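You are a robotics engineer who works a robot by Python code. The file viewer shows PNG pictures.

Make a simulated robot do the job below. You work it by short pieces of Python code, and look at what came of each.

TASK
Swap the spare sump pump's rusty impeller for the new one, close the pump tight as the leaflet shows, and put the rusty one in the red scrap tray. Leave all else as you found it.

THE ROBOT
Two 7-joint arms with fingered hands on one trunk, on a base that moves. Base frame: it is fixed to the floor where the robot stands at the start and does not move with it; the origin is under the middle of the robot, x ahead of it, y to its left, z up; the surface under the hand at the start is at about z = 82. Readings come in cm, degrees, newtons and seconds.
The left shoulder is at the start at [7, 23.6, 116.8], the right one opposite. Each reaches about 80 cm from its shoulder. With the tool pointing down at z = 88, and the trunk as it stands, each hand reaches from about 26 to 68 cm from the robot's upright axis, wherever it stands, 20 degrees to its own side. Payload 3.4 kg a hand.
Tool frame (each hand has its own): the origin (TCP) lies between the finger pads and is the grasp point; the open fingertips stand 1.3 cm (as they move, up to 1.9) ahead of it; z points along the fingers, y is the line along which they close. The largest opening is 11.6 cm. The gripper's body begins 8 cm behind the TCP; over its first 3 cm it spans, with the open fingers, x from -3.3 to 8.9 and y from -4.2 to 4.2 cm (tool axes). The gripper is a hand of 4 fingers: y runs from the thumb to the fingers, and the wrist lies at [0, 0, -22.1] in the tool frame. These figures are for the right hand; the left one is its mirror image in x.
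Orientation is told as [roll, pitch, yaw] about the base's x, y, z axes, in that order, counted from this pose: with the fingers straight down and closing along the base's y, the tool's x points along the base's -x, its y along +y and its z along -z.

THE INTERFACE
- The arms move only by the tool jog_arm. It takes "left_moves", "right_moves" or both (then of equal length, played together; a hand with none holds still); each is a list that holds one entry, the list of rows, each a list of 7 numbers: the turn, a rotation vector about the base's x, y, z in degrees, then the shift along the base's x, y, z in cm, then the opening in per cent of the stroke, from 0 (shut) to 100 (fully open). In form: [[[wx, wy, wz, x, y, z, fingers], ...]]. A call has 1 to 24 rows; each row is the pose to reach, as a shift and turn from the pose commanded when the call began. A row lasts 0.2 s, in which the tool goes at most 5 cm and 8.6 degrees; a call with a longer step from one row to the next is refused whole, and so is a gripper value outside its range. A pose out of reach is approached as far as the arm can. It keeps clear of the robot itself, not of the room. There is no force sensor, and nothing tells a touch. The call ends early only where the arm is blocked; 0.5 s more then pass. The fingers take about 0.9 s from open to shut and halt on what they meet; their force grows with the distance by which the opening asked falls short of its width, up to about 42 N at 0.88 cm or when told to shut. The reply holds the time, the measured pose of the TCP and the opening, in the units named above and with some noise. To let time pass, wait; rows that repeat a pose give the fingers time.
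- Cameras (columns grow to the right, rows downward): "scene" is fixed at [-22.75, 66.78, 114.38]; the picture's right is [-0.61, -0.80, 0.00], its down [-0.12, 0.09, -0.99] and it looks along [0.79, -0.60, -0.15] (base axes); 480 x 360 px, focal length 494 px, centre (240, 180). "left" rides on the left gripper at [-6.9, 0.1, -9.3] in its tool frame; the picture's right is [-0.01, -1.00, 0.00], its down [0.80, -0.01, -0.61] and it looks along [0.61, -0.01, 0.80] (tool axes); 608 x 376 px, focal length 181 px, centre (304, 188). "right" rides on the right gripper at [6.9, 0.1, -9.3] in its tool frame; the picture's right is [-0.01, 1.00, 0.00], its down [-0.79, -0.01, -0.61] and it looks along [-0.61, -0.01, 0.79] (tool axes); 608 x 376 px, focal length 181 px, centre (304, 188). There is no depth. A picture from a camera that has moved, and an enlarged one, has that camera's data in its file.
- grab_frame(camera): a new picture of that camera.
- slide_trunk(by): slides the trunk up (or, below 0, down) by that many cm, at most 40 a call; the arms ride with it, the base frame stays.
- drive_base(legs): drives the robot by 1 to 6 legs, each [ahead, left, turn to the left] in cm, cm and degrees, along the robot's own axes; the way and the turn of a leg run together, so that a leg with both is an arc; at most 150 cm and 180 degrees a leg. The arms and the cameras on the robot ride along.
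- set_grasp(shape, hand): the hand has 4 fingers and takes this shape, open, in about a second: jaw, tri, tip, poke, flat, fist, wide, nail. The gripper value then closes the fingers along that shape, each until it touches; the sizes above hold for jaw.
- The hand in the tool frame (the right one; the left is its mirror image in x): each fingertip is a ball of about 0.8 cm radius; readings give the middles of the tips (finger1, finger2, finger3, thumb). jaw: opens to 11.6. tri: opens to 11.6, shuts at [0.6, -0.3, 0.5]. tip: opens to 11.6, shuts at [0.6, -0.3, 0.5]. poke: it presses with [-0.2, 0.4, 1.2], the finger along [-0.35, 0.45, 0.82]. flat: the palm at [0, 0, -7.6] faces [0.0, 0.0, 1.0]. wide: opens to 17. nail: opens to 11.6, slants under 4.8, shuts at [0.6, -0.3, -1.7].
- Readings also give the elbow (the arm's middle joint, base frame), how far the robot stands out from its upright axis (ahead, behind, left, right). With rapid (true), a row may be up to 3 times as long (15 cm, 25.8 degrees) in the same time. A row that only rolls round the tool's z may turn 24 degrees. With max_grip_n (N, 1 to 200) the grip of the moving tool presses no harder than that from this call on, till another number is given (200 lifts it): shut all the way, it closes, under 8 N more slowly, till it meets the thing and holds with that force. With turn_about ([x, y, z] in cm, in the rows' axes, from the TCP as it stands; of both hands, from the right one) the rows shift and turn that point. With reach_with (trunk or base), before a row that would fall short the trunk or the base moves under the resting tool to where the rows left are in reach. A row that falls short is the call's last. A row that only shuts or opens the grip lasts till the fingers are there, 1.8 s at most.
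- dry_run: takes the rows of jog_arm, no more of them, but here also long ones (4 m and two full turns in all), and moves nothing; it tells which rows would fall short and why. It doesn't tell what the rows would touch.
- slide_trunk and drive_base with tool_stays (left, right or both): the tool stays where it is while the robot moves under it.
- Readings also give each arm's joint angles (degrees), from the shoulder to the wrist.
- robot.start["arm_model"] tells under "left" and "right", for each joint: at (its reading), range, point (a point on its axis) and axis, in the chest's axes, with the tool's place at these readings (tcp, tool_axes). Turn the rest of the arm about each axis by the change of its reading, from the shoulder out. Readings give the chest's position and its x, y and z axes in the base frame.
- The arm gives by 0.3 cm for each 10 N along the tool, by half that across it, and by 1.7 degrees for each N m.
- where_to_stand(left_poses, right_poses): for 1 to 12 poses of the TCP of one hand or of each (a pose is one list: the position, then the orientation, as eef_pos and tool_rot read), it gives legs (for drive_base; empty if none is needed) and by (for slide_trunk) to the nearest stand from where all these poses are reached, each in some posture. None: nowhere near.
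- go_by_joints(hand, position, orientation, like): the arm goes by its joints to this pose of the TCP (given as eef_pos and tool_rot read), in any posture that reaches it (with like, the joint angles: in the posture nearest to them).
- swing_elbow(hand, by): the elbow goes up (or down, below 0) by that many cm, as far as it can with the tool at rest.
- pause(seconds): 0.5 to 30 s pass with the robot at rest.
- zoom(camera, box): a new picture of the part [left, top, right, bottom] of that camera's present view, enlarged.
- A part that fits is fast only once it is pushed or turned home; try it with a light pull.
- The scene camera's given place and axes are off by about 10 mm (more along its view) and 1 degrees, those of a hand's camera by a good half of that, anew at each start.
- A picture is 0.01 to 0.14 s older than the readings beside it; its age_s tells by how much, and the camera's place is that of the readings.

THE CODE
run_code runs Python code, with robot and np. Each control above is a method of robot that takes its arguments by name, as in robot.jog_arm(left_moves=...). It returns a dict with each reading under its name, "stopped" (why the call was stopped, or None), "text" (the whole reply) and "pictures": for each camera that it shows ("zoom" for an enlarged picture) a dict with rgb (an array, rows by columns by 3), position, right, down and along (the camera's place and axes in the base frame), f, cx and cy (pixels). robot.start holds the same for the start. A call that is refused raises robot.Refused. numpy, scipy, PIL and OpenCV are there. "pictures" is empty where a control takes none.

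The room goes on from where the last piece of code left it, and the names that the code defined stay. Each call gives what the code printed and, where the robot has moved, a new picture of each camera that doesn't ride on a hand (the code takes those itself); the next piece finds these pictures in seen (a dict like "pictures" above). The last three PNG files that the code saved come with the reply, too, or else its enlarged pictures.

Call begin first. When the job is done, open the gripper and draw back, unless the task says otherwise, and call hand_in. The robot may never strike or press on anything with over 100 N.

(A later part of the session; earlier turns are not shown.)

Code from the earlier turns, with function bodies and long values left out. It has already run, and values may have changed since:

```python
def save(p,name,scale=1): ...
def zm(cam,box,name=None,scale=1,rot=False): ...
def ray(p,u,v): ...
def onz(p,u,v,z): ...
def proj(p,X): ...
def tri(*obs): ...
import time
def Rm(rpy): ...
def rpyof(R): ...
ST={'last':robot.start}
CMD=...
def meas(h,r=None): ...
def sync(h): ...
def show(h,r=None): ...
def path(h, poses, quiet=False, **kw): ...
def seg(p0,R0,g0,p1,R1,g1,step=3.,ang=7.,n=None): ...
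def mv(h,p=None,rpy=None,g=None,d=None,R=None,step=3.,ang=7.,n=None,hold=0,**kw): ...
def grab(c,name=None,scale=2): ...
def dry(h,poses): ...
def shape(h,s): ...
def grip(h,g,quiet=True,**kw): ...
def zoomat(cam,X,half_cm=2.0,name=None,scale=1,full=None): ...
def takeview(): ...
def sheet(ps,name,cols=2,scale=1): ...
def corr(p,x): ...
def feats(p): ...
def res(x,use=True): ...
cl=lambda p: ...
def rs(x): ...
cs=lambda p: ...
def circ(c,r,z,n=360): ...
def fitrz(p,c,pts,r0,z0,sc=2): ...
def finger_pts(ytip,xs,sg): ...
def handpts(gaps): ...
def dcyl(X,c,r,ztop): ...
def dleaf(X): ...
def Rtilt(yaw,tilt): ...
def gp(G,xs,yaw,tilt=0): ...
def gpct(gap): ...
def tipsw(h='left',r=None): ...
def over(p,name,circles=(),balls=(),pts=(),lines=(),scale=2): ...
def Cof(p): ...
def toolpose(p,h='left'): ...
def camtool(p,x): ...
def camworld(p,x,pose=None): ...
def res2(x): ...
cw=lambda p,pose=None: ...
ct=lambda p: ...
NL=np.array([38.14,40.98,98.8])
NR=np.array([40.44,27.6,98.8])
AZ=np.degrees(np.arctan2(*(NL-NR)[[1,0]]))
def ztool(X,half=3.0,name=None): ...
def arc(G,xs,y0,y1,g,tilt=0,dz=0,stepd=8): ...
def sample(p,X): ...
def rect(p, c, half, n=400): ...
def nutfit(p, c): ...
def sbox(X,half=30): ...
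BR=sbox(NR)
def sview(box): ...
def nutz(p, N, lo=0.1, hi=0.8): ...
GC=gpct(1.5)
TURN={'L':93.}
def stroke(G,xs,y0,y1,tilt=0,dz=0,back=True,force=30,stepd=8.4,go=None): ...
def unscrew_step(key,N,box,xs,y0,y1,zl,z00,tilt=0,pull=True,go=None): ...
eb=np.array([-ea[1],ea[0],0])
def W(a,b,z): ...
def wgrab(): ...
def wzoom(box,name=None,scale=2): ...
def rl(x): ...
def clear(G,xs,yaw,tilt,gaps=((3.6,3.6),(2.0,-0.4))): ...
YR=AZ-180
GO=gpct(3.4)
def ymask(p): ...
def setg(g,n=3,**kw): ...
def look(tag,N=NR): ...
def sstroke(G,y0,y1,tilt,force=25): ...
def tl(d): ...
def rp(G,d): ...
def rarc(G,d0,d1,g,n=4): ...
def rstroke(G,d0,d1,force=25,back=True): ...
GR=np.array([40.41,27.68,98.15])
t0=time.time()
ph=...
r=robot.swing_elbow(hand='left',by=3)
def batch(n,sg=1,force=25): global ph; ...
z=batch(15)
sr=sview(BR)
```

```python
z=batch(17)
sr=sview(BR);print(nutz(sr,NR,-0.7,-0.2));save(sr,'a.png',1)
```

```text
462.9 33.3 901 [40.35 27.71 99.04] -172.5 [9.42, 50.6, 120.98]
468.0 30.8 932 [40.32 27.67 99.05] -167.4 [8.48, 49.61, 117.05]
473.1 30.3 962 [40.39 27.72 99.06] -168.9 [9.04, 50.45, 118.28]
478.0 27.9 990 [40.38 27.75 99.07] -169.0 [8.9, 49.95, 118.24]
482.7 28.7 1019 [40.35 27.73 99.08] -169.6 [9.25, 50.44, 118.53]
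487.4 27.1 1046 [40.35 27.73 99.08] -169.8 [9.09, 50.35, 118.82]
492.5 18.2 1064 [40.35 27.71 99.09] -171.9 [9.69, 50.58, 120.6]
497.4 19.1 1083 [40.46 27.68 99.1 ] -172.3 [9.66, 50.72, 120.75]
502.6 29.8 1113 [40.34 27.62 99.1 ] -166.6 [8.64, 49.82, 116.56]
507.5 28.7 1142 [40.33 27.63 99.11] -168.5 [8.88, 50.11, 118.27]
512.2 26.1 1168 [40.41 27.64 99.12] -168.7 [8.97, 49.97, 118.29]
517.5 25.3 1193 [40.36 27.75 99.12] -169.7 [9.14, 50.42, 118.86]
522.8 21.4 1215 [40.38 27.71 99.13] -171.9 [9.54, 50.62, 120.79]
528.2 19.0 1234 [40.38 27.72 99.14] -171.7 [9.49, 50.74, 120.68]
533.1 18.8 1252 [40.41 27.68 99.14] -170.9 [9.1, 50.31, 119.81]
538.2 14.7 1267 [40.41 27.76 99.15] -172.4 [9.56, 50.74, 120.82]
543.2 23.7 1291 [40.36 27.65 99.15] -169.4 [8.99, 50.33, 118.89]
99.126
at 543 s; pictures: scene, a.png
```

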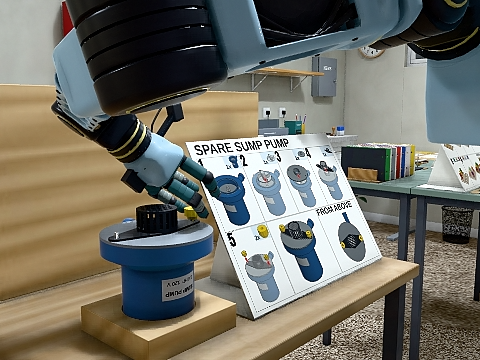

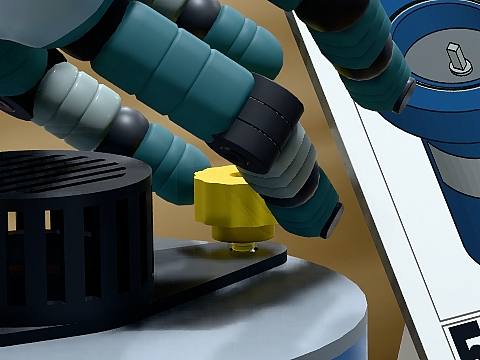

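```python
z=batch(3)
TL=-46
def rpull():
    global ph
    G=GR+[0,0,min(TURN['R'],1480)/3600];a=gp(G,1.9,YR-1,TL);b=gp(G,1.9,YR+22,TL)
    path('left',[(*a,GO)],quiet=True)
    path('left',[(*a,GC)]*3+arc(G,1.9,YR-1,YR+22,GC,TL,0,6)+[(*b,GC)],quiet=True,max_grip_n=25)
    z1=nutz(sview(BR),NR,-0.6,-0.2)
    path('left',[(*gp(G+[0,0,0.3],1.9,YR+22,TL),GC)]*2,quiet=True)
    sr=sview(BR);z2=nutz(sr,NR,-0.6,-0.2);save(sr,'a.png',2)
    print(z1,z2)
    if z2 is None or z2-z1>0.12: return True
    path('left',[(*b,GC)]+[(*b,GO)]*3+arc(G,1.9,YR+22,YR-1,GO,TL,0,6),quiet=True)
    z=ztool([1.9,0,0],2.6);nf=nutfit(cw(z),NR+[0,0,TURN['R']/3600]);d=(nf[2]-ph-5)%30+5;ph=nf[2];TURN['R']+=d;print(round(d),round(TURN['R']),nf[0])
    return False
for i in range(9):
    if rpull(): print('free');break
```

```text
548.3 27.5 1318 [40.4  27.76 99.16] -171.4 [9.29, 50.5, 120.51]
553.7 24.4 1343 [40.4  27.75 99.17] -171.7 [9.44, 50.57, 120.52]
558.9 21.3 1364 [40.41 27.78 99.17] -170.7 [9.39, 50.68, 119.71]
99.163 99.161
18 1382 [40.37 27.68 99.18]
99.161 99.16
24 1406 [40.33 27.66 99.18]
99.188 99.184
13 1418 [40.34 27.67 99.19]
99.174 99.18
22 1440 [40.47 27.74 99.19]
99.274 99.533
free
at 592 s; pictures: scene, a.png
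```

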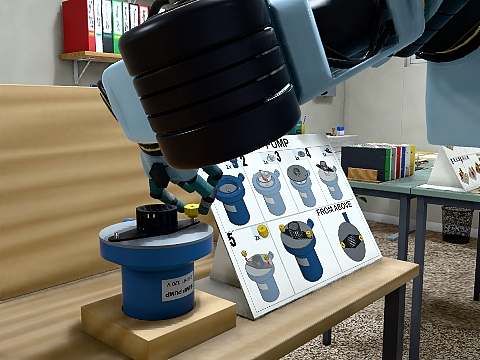

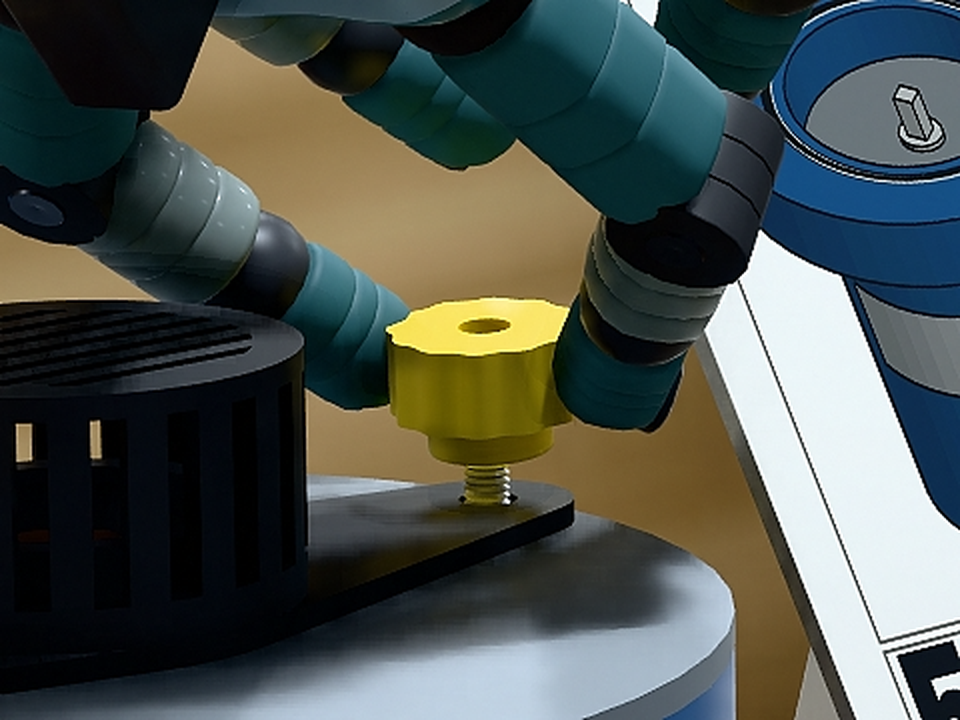

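```python
mv('left',d=[0,0,1.2],step=0.4,quiet=True);mv('left',d=eb*1.0+[0,0,2.5],step=1,quiet=True);mv('left',d=eb*5+[0,0,6],step=2.5)
zA=ztool([1.9,0,0],2.6)
SP2=W(-7,37,82.1);Y2=10
print(dry('left',[gp(SP2+[0,0,22],1.9,Y2,TL),gp(SP2+[0,0,1],1.9,Y2,TL)])['text'])
save(zA,'a.png')
```

```text
left t 595.7 pos [39.87, 32.61, 110.38] rot [-0.3, -46.4, -57.8] gap 1.58 q [-34.2, 62.8, 49.5, 122.2, -70.8, 78.0, -134.0] stop None
every row is in reach
left fingertips at the last pose, as now bent (base frame): [[28.3, 71.5, 86.0], [25.8, 71.2, 83.2], [26.4, 67.9, 83.2], [28.8, 68.5, 86.0]]
at 596 s; pictures: scene, a.png
```

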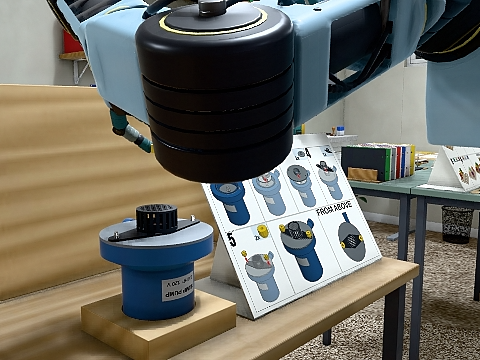

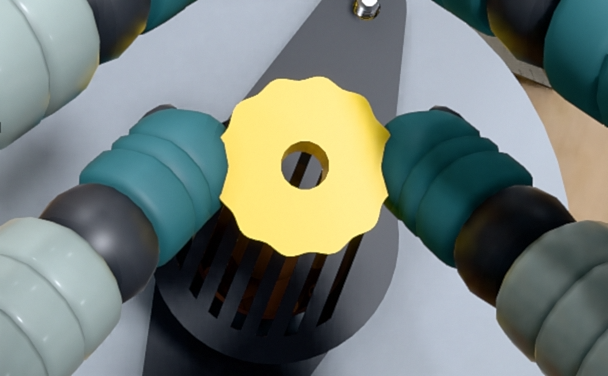

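```python
P,R=gp(W(-5,20,107),1.9,-15,TL);mv('left',P,R=R,quiet=True)
P,R=gp(SP2+[0,0,20],1.9,Y2,TL);mv('left',P,R=R);print(ST['last']['left_elbow'])
P,R=gp(SP2+[0,0,4],1.9,Y2,TL);mv('left',P,R=R);print(ST['last']['left_elbow'])
f=wgrab();save(f,'a.png',2)
zB=ztool([1.9,0,0],2.6);save(zB,'b.png')
```

```text
left t 600.2 pos [26.96, 69.76, 103.88] rot [-0.2, -46.1, 10.2] gap 1.57 q [-43.2, 39.0, 78.1, 93.7, -96.8, 73.6, -128.6] stop None
[-5.84, 43.21, 110.55]
left t 602.5 pos [26.96, 69.82, 87.85] rot [-0.4, -46.0, 10.4] gap 1.57 q [-34.1, 32.8, 60.7, 77.7, -97.2, 58.6, -147.7] stop None
[-3.74, 40.19, 106.31]
at 603 s; pictures: scene, a.png, b.png
```

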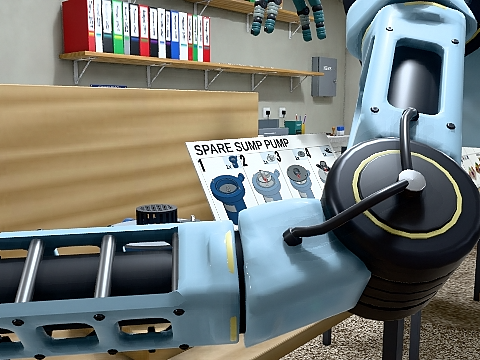

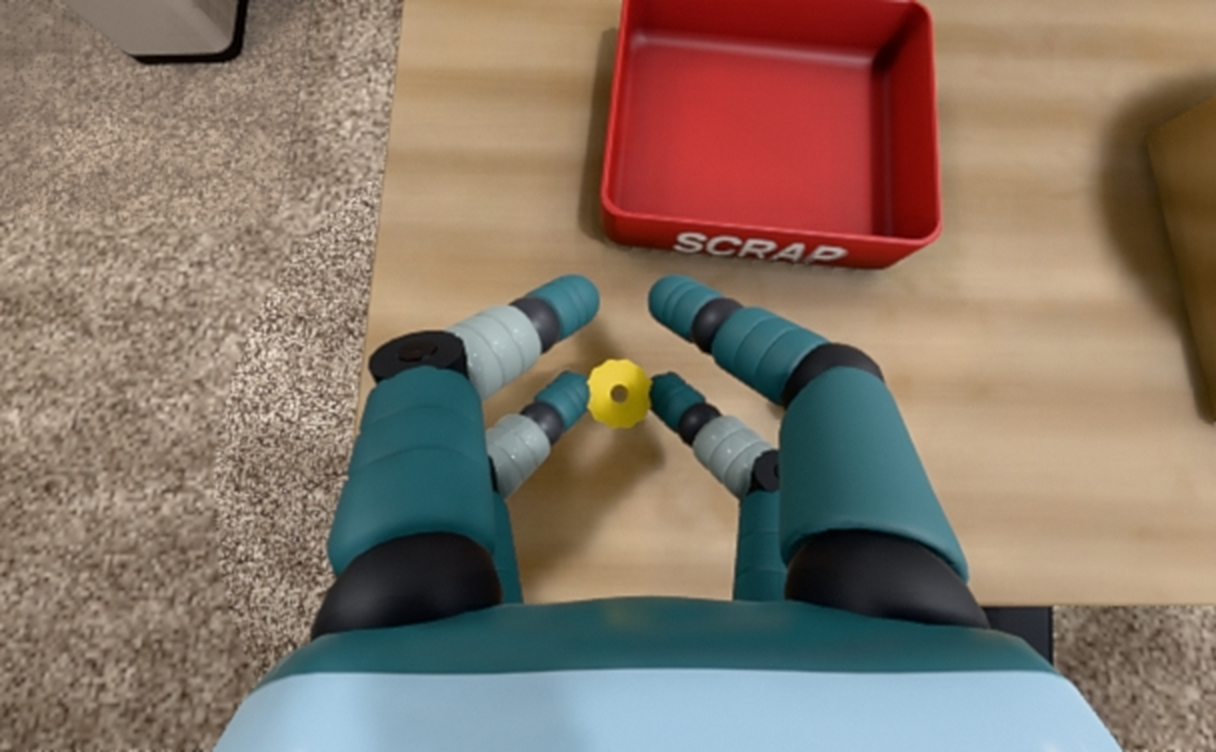

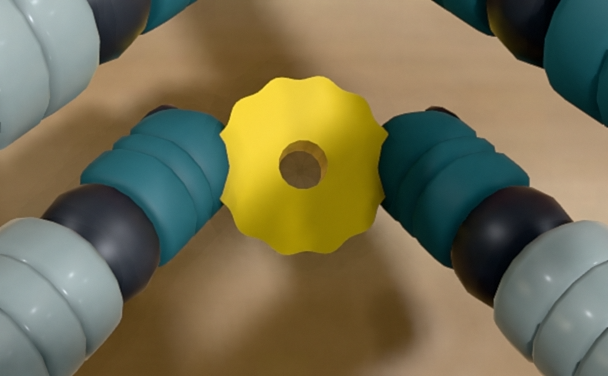

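```python
P,R=gp(SP2+[0,0,1.8],1.9,Y2,TL);mv('left',P,R=R,step=1,quiet=True)
P,R=gp(SP2+[0,0,0.92],1.9,Y2,TL);mv('left',P,R=R,step=0.3,hold=1);print(tipsw())
za=ztool([1.9,0,0],2.6)
setg(gpct(3.8),5);zb_=ztool([1.9,0,0],2.6)
mv('left',d=[0,0,4],step=1);zc=ztool([1.9,0,0],3.5)
for z in (za,zb_,zc): print(nutfit(cw(z),SP2+[0,0,1.6]))
sheet([za,zb_,zc,wgrab()],'a.png')
```

```text
left t 604.9 pos [26.93, 69.74, 84.91] rot [-0.4, -46.0, 10.4] gap 1.57 q [-31.3, 32.6, 58.0, 72.3, -96.3, 56.4, -152.6] stop None
[[28.25 71.46 86.05]
 [25.65 71.23 83.16]
 [26.26 67.93 83.22]
 [28.81 68.52 86.04]]
left t 608.5 pos [27.13, 69.82, 88.95] rot [-0.5, -45.8, 10.3] gap 3.8 q [-34.7, 32.8, 61.8, 79.6, -97.9, 59.7, -146.0] stop None
(array([25.93, 69.61, 83.7 ]), np.float64(1.23), np.float64(27.5), np.float64(0.033))
(array([25.89, 69.58, 83.7 ]), np.float64(1.232), np.float64(28.0), np.float64(0.038))
(array([25.95, 69.59, 83.7 ]), np.float64(1.249), np.float64(27.7), np.float64(0.036))
at 608 s; pictures: scene, a.png
```

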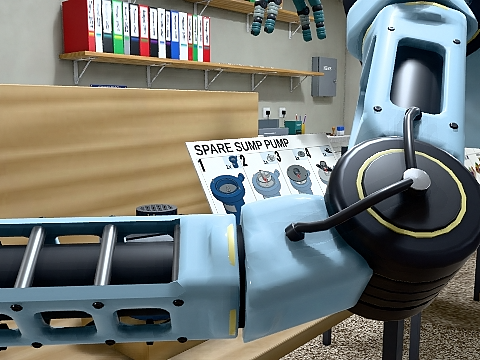

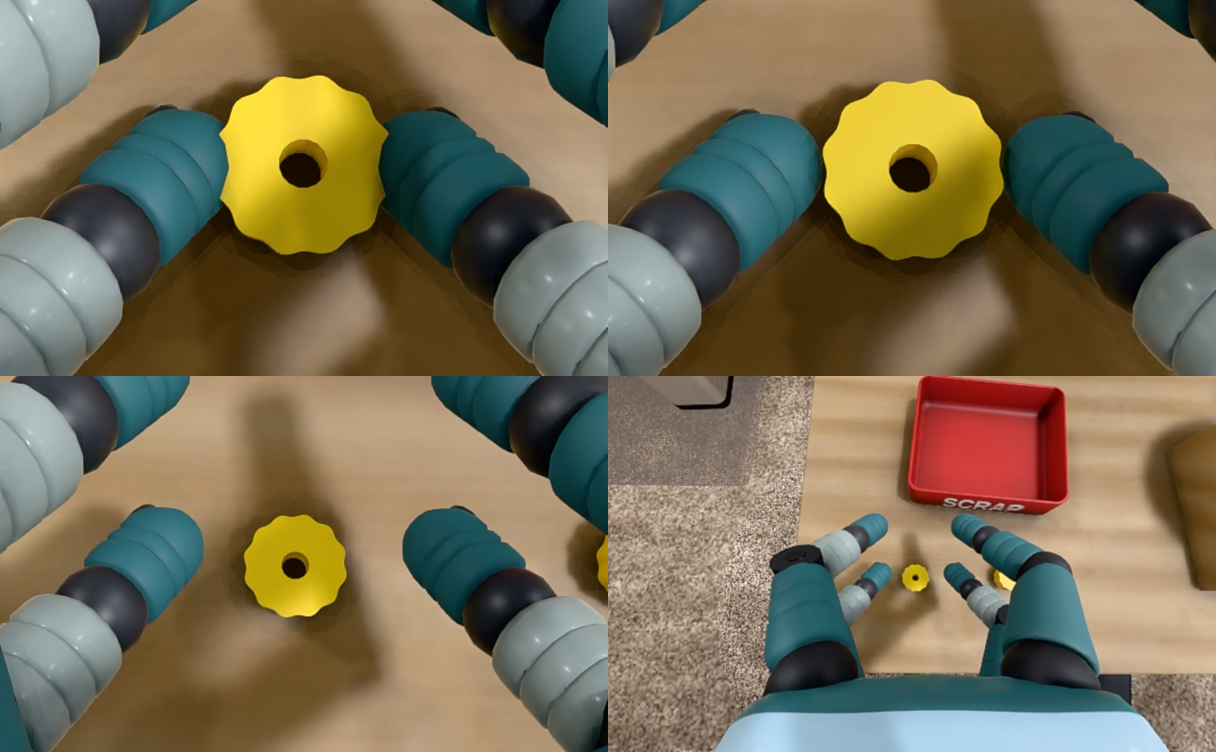

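```python
NUT2=np.array([25.93,69.6,83.7])
mv('left',d=[0,0,20],step=4,quiet=True)
mv('left',[36,45,111],[0,0,40],g=gpct(7),step=4,quiet=True)
PC=np.array([39.28,34.33,98.8])
P,R=gp(W(0,0,104.5),0,AZ);mv('left',P,R=R,hold=1);print(ST['last']['left_elbow'])
f=wgrab();over(cw(f),'a.png',[(PC,2.9,100.25),(PC,8.05,97.0)],tipsw(),[W(0,6.8,98),W(0,-6.8,98)])
z=zoomat('left',W(0,0,100.25),4.5);over(cw(z),'b.png',[(PC,2.9,100.25)],[],[W(0,6.8,98),W(0,-6.8,98)])
```

```text
left t 615.2 pos [39.4, 34.25, 105.15] rot [-0.1, 0.0, 100.0] gap 6.9 q [-49.2, 99.4, 50.3, 120.4, -84.5, 87.5, 47.4] stop None
[13.05, 50.3, 128.44]
at 615 s; pictures: scene, a.png, b.png
```

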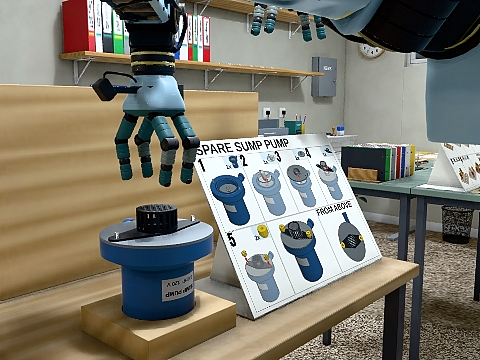

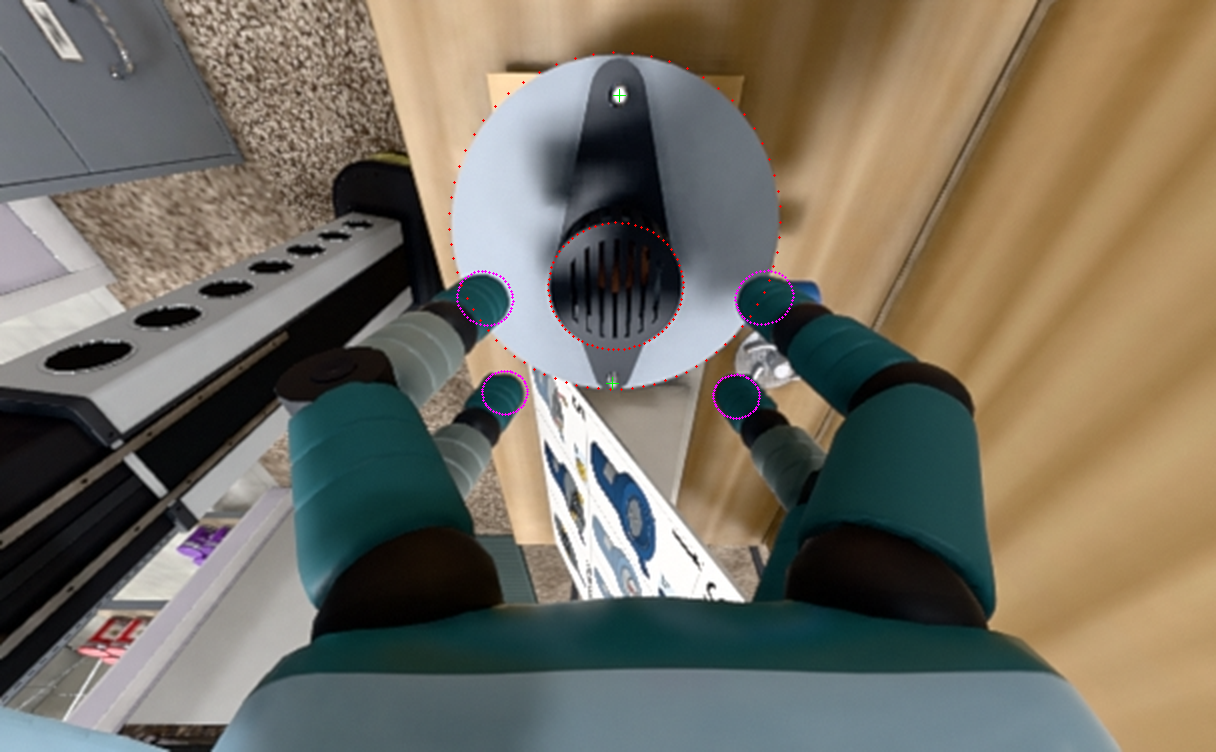

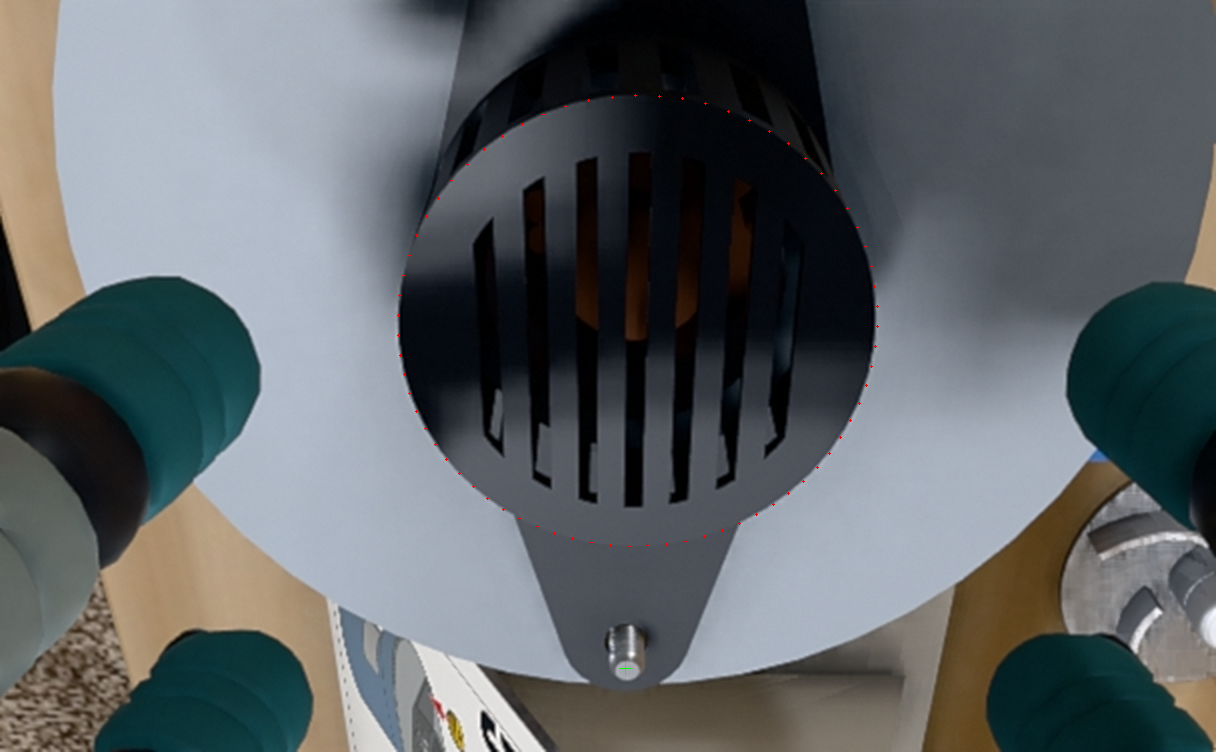

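```python
SL=W(0,6.8,98.0);SR=W(0,-6.8,98.0)
def servo(P,R,n=2,tol=0.06):
    # command the pose, then trim by the averaged pose estimate
    mv('left',P,R=R,step=1,hold=1,quiet=True)
    for i in range(n):
        Pm,Rm_=toolpose(wgrab());e=P-Pm
        if np.linalg.norm(e)<tol*2: break
        mv('left',d=e*0.8,hold=1,quiet=True)
    Pm,Rm_=toolpose(wgrab());print('at',Pm,'err',Pm-P,rpyof(Rm_))
P,R=gp(W(0,0,98.7),0,AZ);servo(P,R)
r=setg(gpct(3.3),6,max_grip_n=16);show('left');print(r['left_fingertips'])
def studviews():
    p=wgrab();return [zoomat('left',S-[0,0,0.5],1.6,full=p) for S in (SL,SR)]
ref_str=studviews();STR_POSE=toolpose(wgrab());STR_CMD=(CMD['left']['p'].copy(),CMD['left']['R'].copy())
mv('left',d=[0,0,1.2],step=0.3,hold=1)
up=studviews();sheet(ref_str+up,'a.png');save(sview([90,180,220,275]),'b.png',2)
```

```text
at [39.3  34.42 99.27] err [0.02 0.09 0.07] [ 0.04 -0.03 99.94]
left t 618.9 pos [39.27, 34.37, 99.26] rot [-0.1, 0.0, 99.9] gap 4.15 q [-54.2, 100.4, 44.4, 120.0, -89.9, 78.0, 47.8] stop None
[[-1.91, 2.77, 0.46], [1.85, 2.82, 0.4], [1.86, -2.79, 0.37], [-1.89, -2.67, 0.41]]
left t 620.4 pos [39.26, 34.23, 100.51] rot [-0.1, 0.1, 99.9] gap 4.15 q [-52.6, 100.1, 45.1, 120.4, -88.8, 80.0, 47.8] stop None
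at 620 s; pictures: scene, a.png, b.png
```

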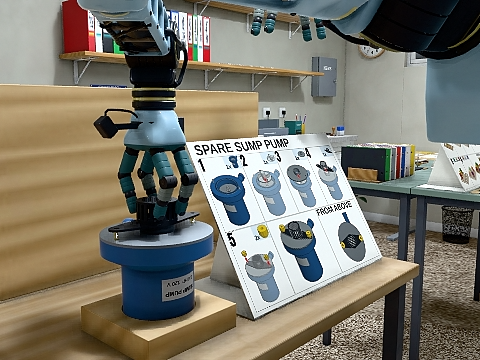

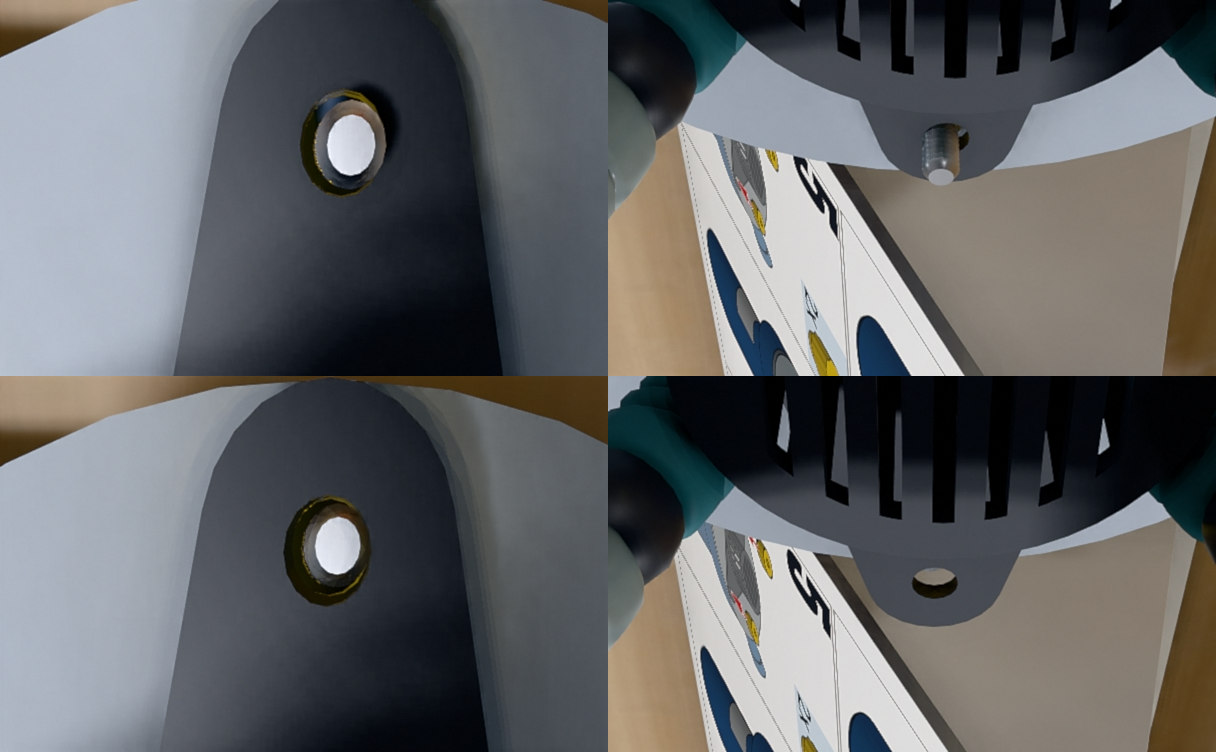

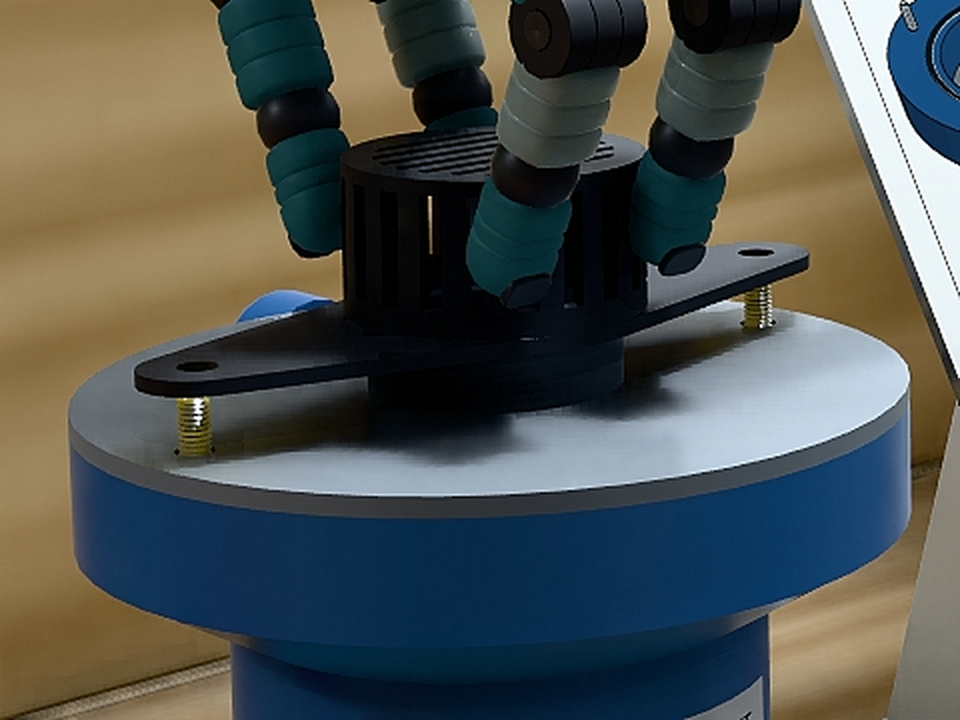

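```python
mv('left',d=[0,0,2],step=0.5,quiet=True);mv('left',d=[0,0,4],step=2,quiet=True)
SPS=W(-3.5,16,82.1);YS=AZ-90
mv('left',SPS+[0,0,24],[0,0,AZ],step=3,quiet=True)
mv('left',SPS+[0,0,22],[0,0,YS],step=3,quiet=True)
mv('left',SPS+[0,0,7],[0,0,YS],step=2.5,hold=1);print(ST['last']['left_elbow'])
f=wgrab();save(f,'a.png',2)
```

```text
left t 631.1 pos [32.94, 49.46, 89.22] rot [-0.1, 0.0, 10.1] gap 4.15 q [-44.7, 69.3, 31.1, 107.2, -108.8, 80.0, -73.9] stop None
[2.81, 49.34, 117.56]
at 631 s; pictures: scene, a.png
```

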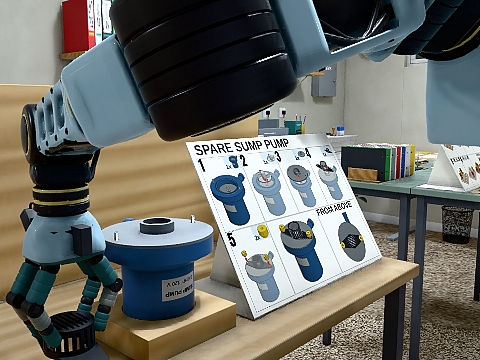

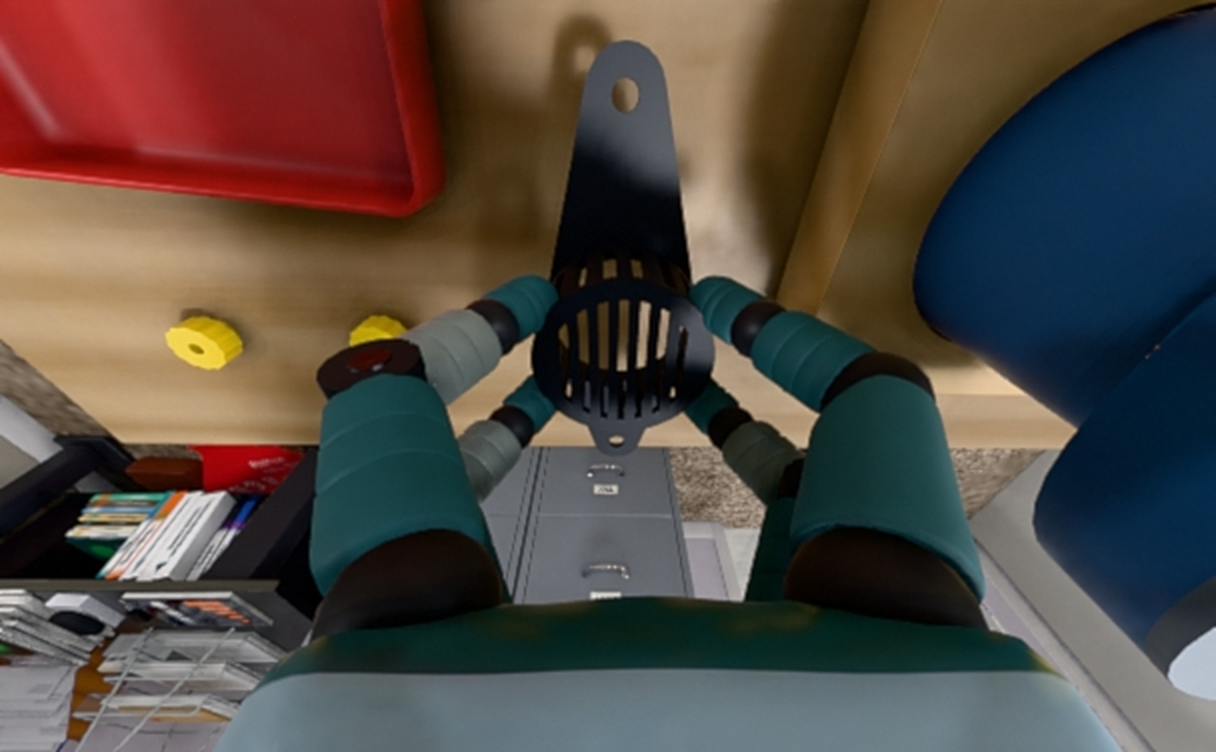

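```python
mv('left',SPS+[0,0,3.2],step=1.5,quiet=True)
mv('left',SPS+[0,0,2.17],step=0.3,hold=1)
STR_PARK=(CMD['left']['p'].copy(),CMD['left']['R'].copy());print(toolpose(wgrab())[0])
fa=wgrab()
setg(gpct(6.3),6,max_grip_n=30);robot.pause(seconds=0.5);fb=wgrab()
mv('left',d=[0,0,5],step=1.2,quiet=True);fc_=wgrab()
mv('left',d=[0,0,19],step=4)
sheet([fa,fb,fc_,wgrab()],'a.png')
save(sview([90,190,220,285]),'b.png',2)
```

```text
left t 634.1 pos [33.05, 49.4, 84.86] rot [0.2, 0.1, 10.1] gap 4.19 q [-42.8, 75.0, 19.4, 102.3, -107.1, 69.1, -72.4] stop None
[32.99 49.47 84.87]
left t 640.0 pos [33.06, 49.66, 108.35] rot [-0.1, -0.1, 10.0] gap 6.35 q [-38.9, 72.0, 58.5, 112.9, -96.5, 111.7, -72.1] stop None
at 640 s; pictures: scene, a.png, b.png
```

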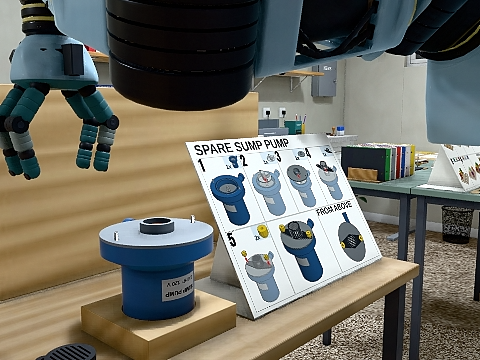

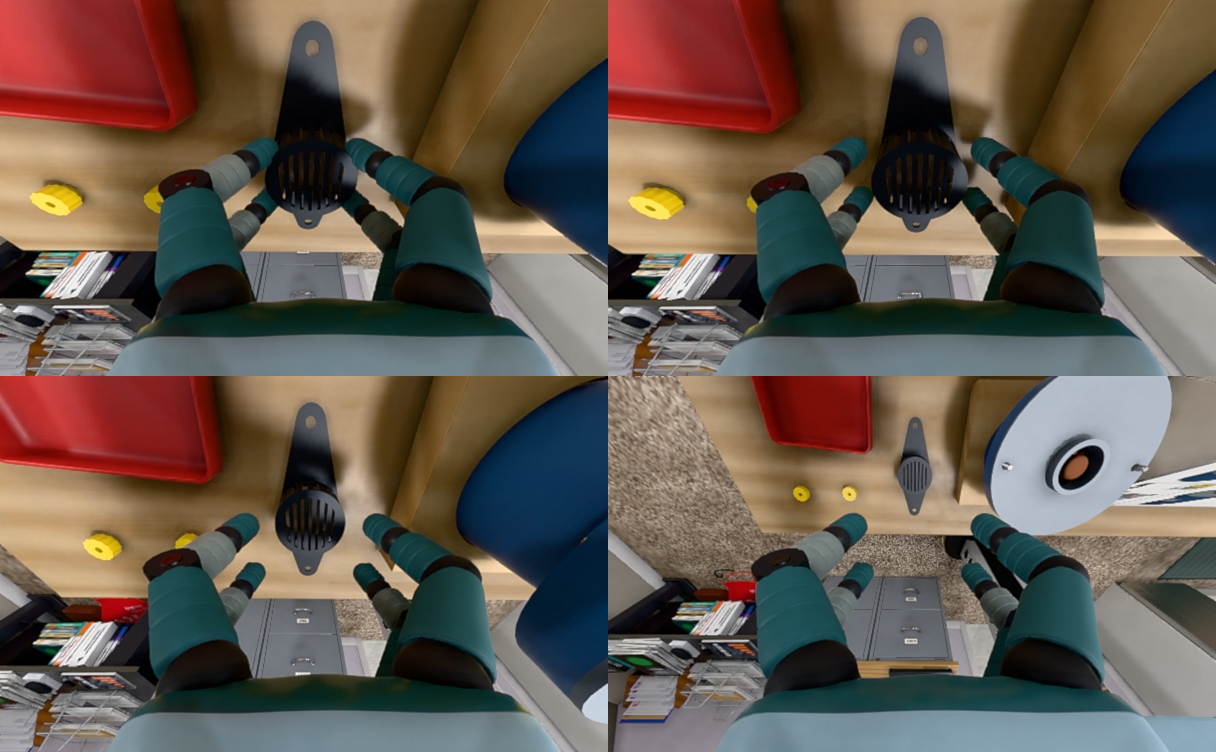

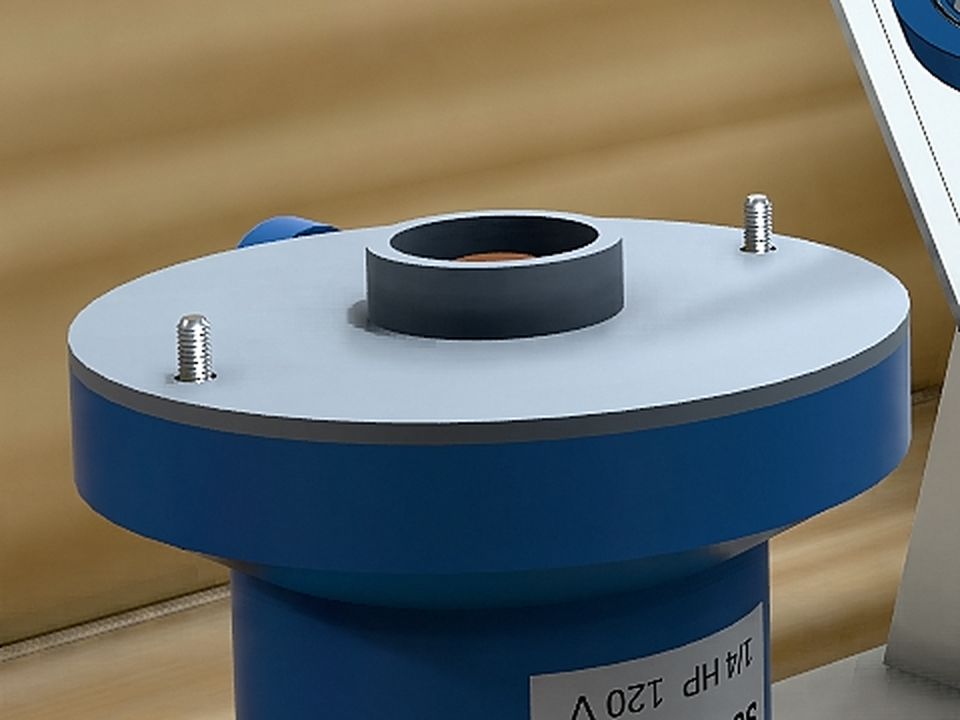

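```python
sn=sview([90,190,220,285])
PC0=(NL+NR)/2
print('neck top',fitrz(sn,PC0,[(366,243),(622,234),(490,267),(490,210)],2.4,98.2))
print('neck bottom',fitrz(sn,PC0,[(368,315),(624,305),(495,338)],2.4,97))
print('cover top',fitrz(sn,PC0,[(68,340),(910,300),(390,422),(700,395)],8,97))
print('cover bottom',fitrz(sn,PC0,[(69,358),(910,320),(390,444)],8,96.5))
print('studs',proj(sn,SL)*2,proj(sn,SR)*2)
# where the strainer's hole was in the hand, at pickup and at set-down
for p,uv in [(up[0],(327,174)),(f,(312.5,47.2)),(fa,(312.5,47.5)),(fb,(312.5,46))]:
    print([onz(ct(p),*uv,zz) for zz in (2.0,2.4)])
for p,uv in [(up[1],(327,207)),(f,(308,219.7)),(fa,(308,221))]:
    print([onz(ct(p),*uv,zz) for zz in (2.0,2.4)])
```

```text
neck top (array([ 2.44, 98.31]), array([2.4, 2.7, 0.6, 0.5]))
neck bottom (array([ 2.48, 96.97]), array([2.7, 2.3, 0.7]))
cover top (array([ 8.03, 96.99]), array([2.2, 2.4, 1.8, 1.4]))
cover bottom (array([ 8.01, 96.57]), array([2.7, 2.8, 0.3]))
studs [187.07 318.17] [755.43 197.04]
[array([-6.84,  0.08,  2.  ]), array([-6.84,  0.07,  2.4 ])]
[array([-6.84,  0.04,  2.  ]), array([-6.85,  0.03,  2.4 ])]
[array([-6.83,  0.04,  2.  ]), array([-6.84,  0.03,  2.4 ])]
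[array([-6.89,  0.04,  2.  ]), array([-6.9 ,  0.03,  2.4 ])]
[array([ 6.67, -0.06,  2.  ]), array([ 7.13, -0.08,  2.4 ])]
[array([5.97, 0.02, 2.  ]), array([6.4, 0. , 2.4])]
[array([6.15, 0.01, 2.  ]), array([ 6.59, -0.  ,  2.4 ])]
at 640 s; pictures: 598_zoom.png
```

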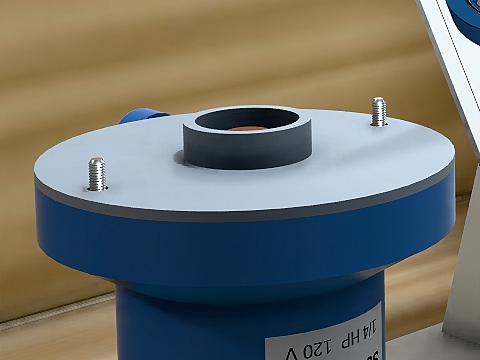

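```python
PC=np.array([39.28,34.32,98.8])
mv('left',[37,42,110],[0,0,60],step=3,quiet=True)
P,R=gp(W(0,0,103),0,AZ);mv('left',P,R=R,g=gpct(5.8),quiet=True)
P,R=gp(W(0,0,98.05),0,AZ);servo(P,R)
BC=[110,190,200,257.5]
s0=sview(BC)
r=setg(gpct(2.4),6,max_grip_n=35);show('left');print(r['left_fingertips'])
s1=sview(BC)
ref_cov=studviews();COV_POSE=toolpose(wgrab());COV_CMD=(CMD['left']['p'].copy(),CMD['left']['R'].copy())
r=mv('left',d=[0,0,0.6],step=0.2,hold=1);print(r['left_fingertips'])
s2=sview(BC)
r=robot.pause(seconds=10);ST['last']=r;show('left');print(r['left_fingertips'])
s3=sview(BC)
sheet([s0,s1,s2,s3],'a.png',2,1.3)
```

```text
at [39.3  34.27 98.58] err [ 0.02 -0.05  0.03] [ -0.04  -0.23 100.04]
left t 648.6 pos [39.22, 34.25, 98.59] rot [0.1, -0.1, 100.0] gap 3.16 q [-50.9, 102.1, 38.9, 119.8, -89.8, 75.5, 48.4] stop None
[[-1.89, 2.21, 0.47], [1.9, 2.09, 0.42], [1.92, -2.13, 0.43], [-2.03, -2.12, 0.27]]
left t 650.1 pos [39.19, 34.26, 99.26] rot [0.0, -0.1, 100.0] gap 2.78 q [-49.9, 101.6, 39.2, 120.2, -89.5, 76.5, 48.3] stop None
[[-1.99, 1.68, 0.2], [1.88, 1.6, 0.16], [1.82, -1.72, 0.39], [-2.09, -1.65, 0.15]]
left t 660.1 pos [39.2, 34.27, 99.31] rot [0.0, -0.2, 100.0] gap 2.69 q [-49.9, 101.8, 39.2, 120.0, -89.3, 76.6, 48.3] stop None
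[[-1.9, 1.75, 0.25], [1.85, 1.56, 0.29], [1.82, -1.72, 0.39], [-2.01, -1.68, 0.2]]
at 660 s; pictures: scene, a.png
```

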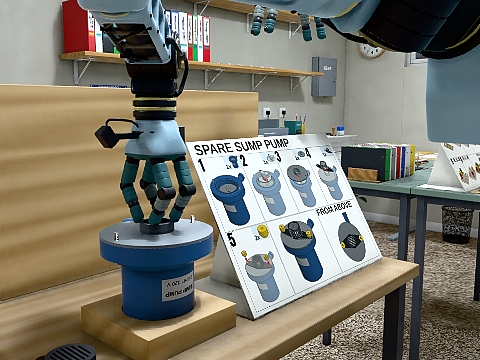

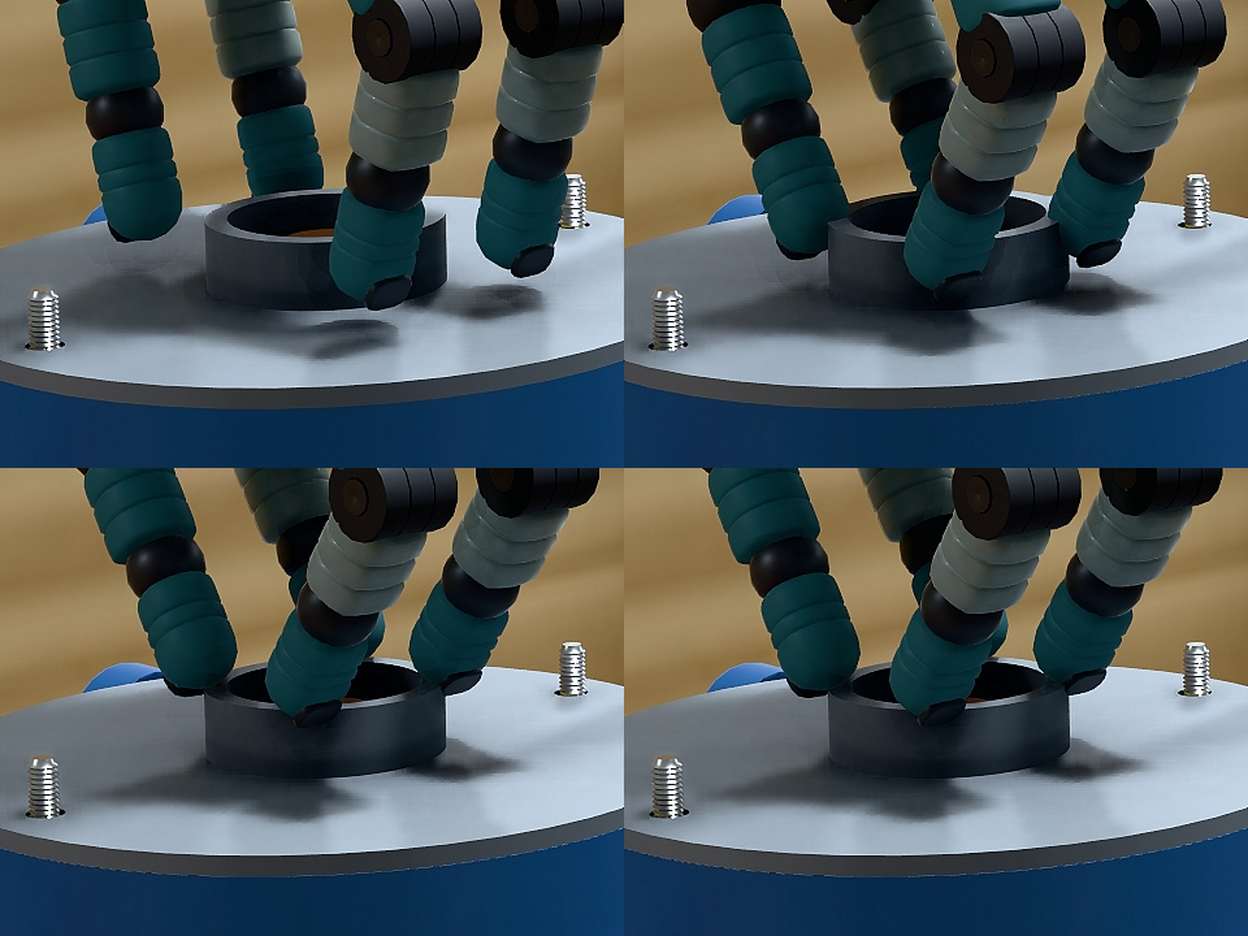

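```python
setg(gpct(5.8),5);robot.pause(seconds=0.5)
P,R=gp(W(0,0,97.75),0,AZ);mv('left',P,R=R,step=0.3,hold=2);print(tipsw(),toolpose(wgrab())[0])
s0=sview(BC)
r=setg(gpct(2.6),6,max_grip_n=25);robot.pause(seconds=0.5);r=setg(gpct(2.6),1);show('left');print(r['left_fingertips'])
ss=[over(s0,None,balls=[],scale=1),sview(BC)]
for k in range(2):
    r=mv('left',d=[0,0,0.2],hold=2);print(r['left_fingertips']);ss.append(sview(BC))
sheet(ss,'a.png',2,1.3)
```

```text
left t 663.7 pos [39.21, 34.34, 98.35] rot [0.0, -0.1, 100.0] gap 5.82 q [-50.7, 101.9, 38.4, 120.0, -90.1, 75.3, 48.5] stop None
[[35.24 35.54 97.93]
 [35.86 31.74 97.82]
 [43.2  33.07 97.8 ]
 [42.56 36.84 97.84]] [39.16 34.3  98.38]
left t 666.9 pos [39.16, 34.36, 98.31] rot [0.1, -0.1, 100.0] gap 3.21 q [-50.7, 102.0, 38.4, 120.1, -90.1, 75.2, 48.6] stop None
[[-1.88, 2.0, 0.45], [1.98, 2.1, 0.38], [1.87, -2.22, 0.37], [-1.97, -2.03, 0.27]]
left t 668.2 pos [39.16, 34.25, 98.43] rot [0.0, -0.1, 100.0] gap 3.21 q [-50.4, 102.0, 38.5, 120.2, -89.9, 75.5, 48.7] stop None
[[-1.88, 2.0, 0.45], [1.9, 2.22, 0.34], [1.87, -2.22, 0.37], [-1.84, -2.16, 0.28]]
left t 669.5 pos [39.17, 34.34, 98.74] rot [0.0, -0.1, 100.0] gap 3.21 q [-50.1, 101.7, 38.6, 120.4, -89.9, 75.9, 48.6] stop None
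[[-1.88, 2.0, 0.45], [1.9, 2.22, 0.34], [1.87, -2.22, 0.37], [-1.84, -2.16, 0.28]]
at 669 s; pictures: scene, a.png
```

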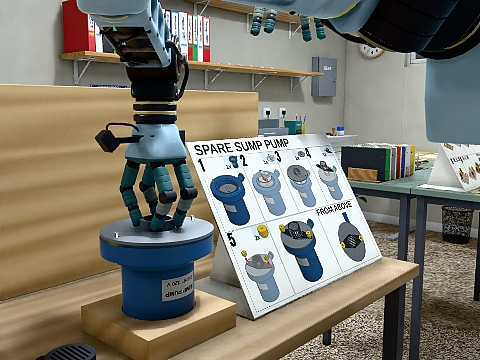

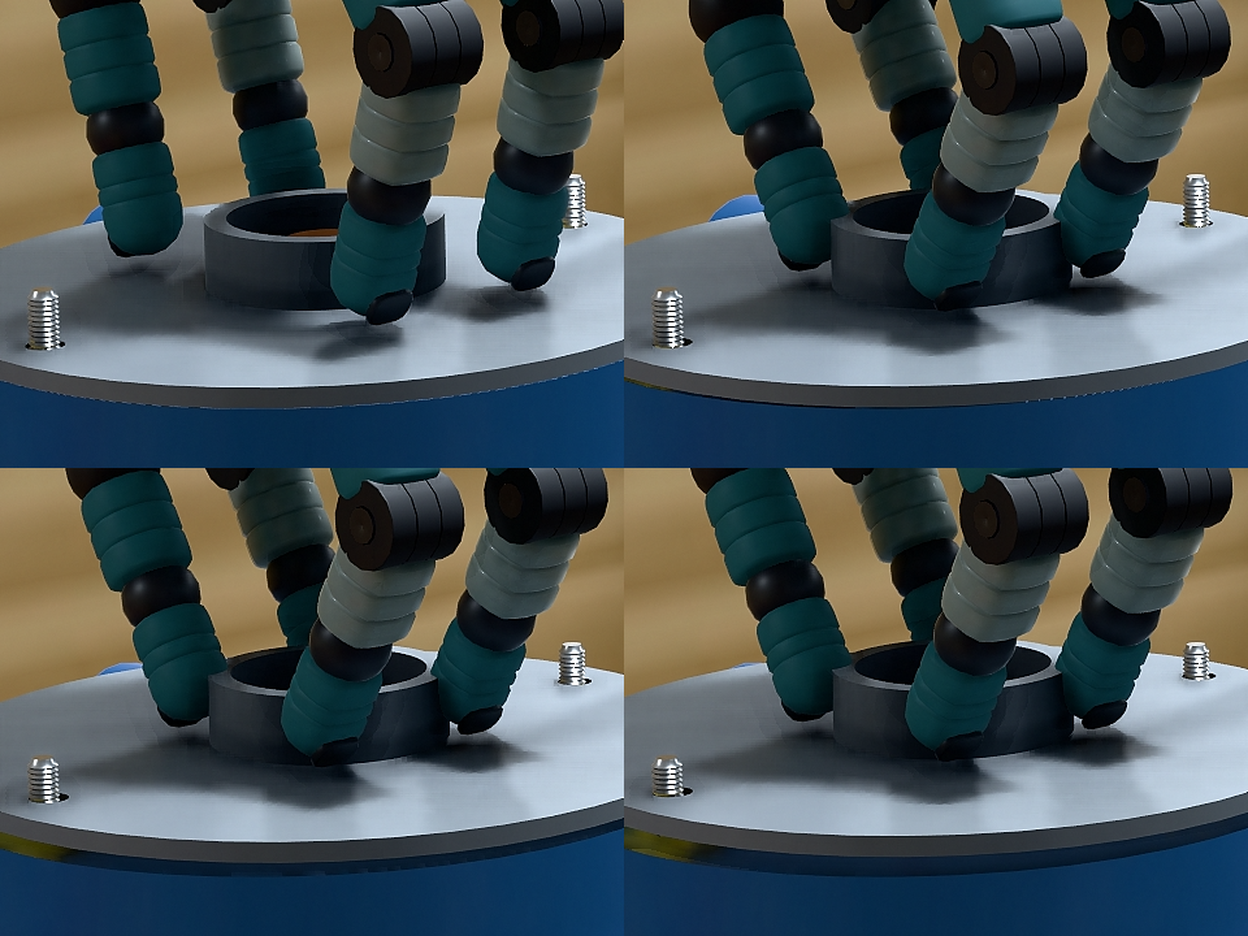

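```python
ss=[sview(BC)]
r=robot.pause(seconds=15);ST['last']=r;print(r['left_fingertips']);ss.append(sview(BC))
for k in range(3):
    mv('left',d=[0,0,0.5],step=0.5,quiet=True);r=mv('left',d=[0,0,-0.5],step=0.5,quiet=True)
r=robot.pause(seconds=0.5);ST['last']=r;show('left');print(r['left_fingertips']);ss.append(sview(BC))
sheet(ss,'a.png',2,1.3)
sheet(studviews(),'b.png')
```

```text
[[-1.8, 2.04, 0.31], [1.96, 2.16, 0.44], [1.87, -2.22, 0.37], [-1.84, -2.16, 0.28]]
left t 690.4 pos [39.16, 34.36, 98.74] rot [0.0, -0.1, 100.0] gap 3.17 q [-49.4, 101.7, 37.9, 120.3, -89.8, 75.9, 48.4] stop None
[[-1.8, 2.04, 0.31], [1.96, 2.16, 0.44], [1.87, -2.22, 0.37], [-1.84, -2.16, 0.28]]
at 690 s; pictures: scene, a.png, b.png
```

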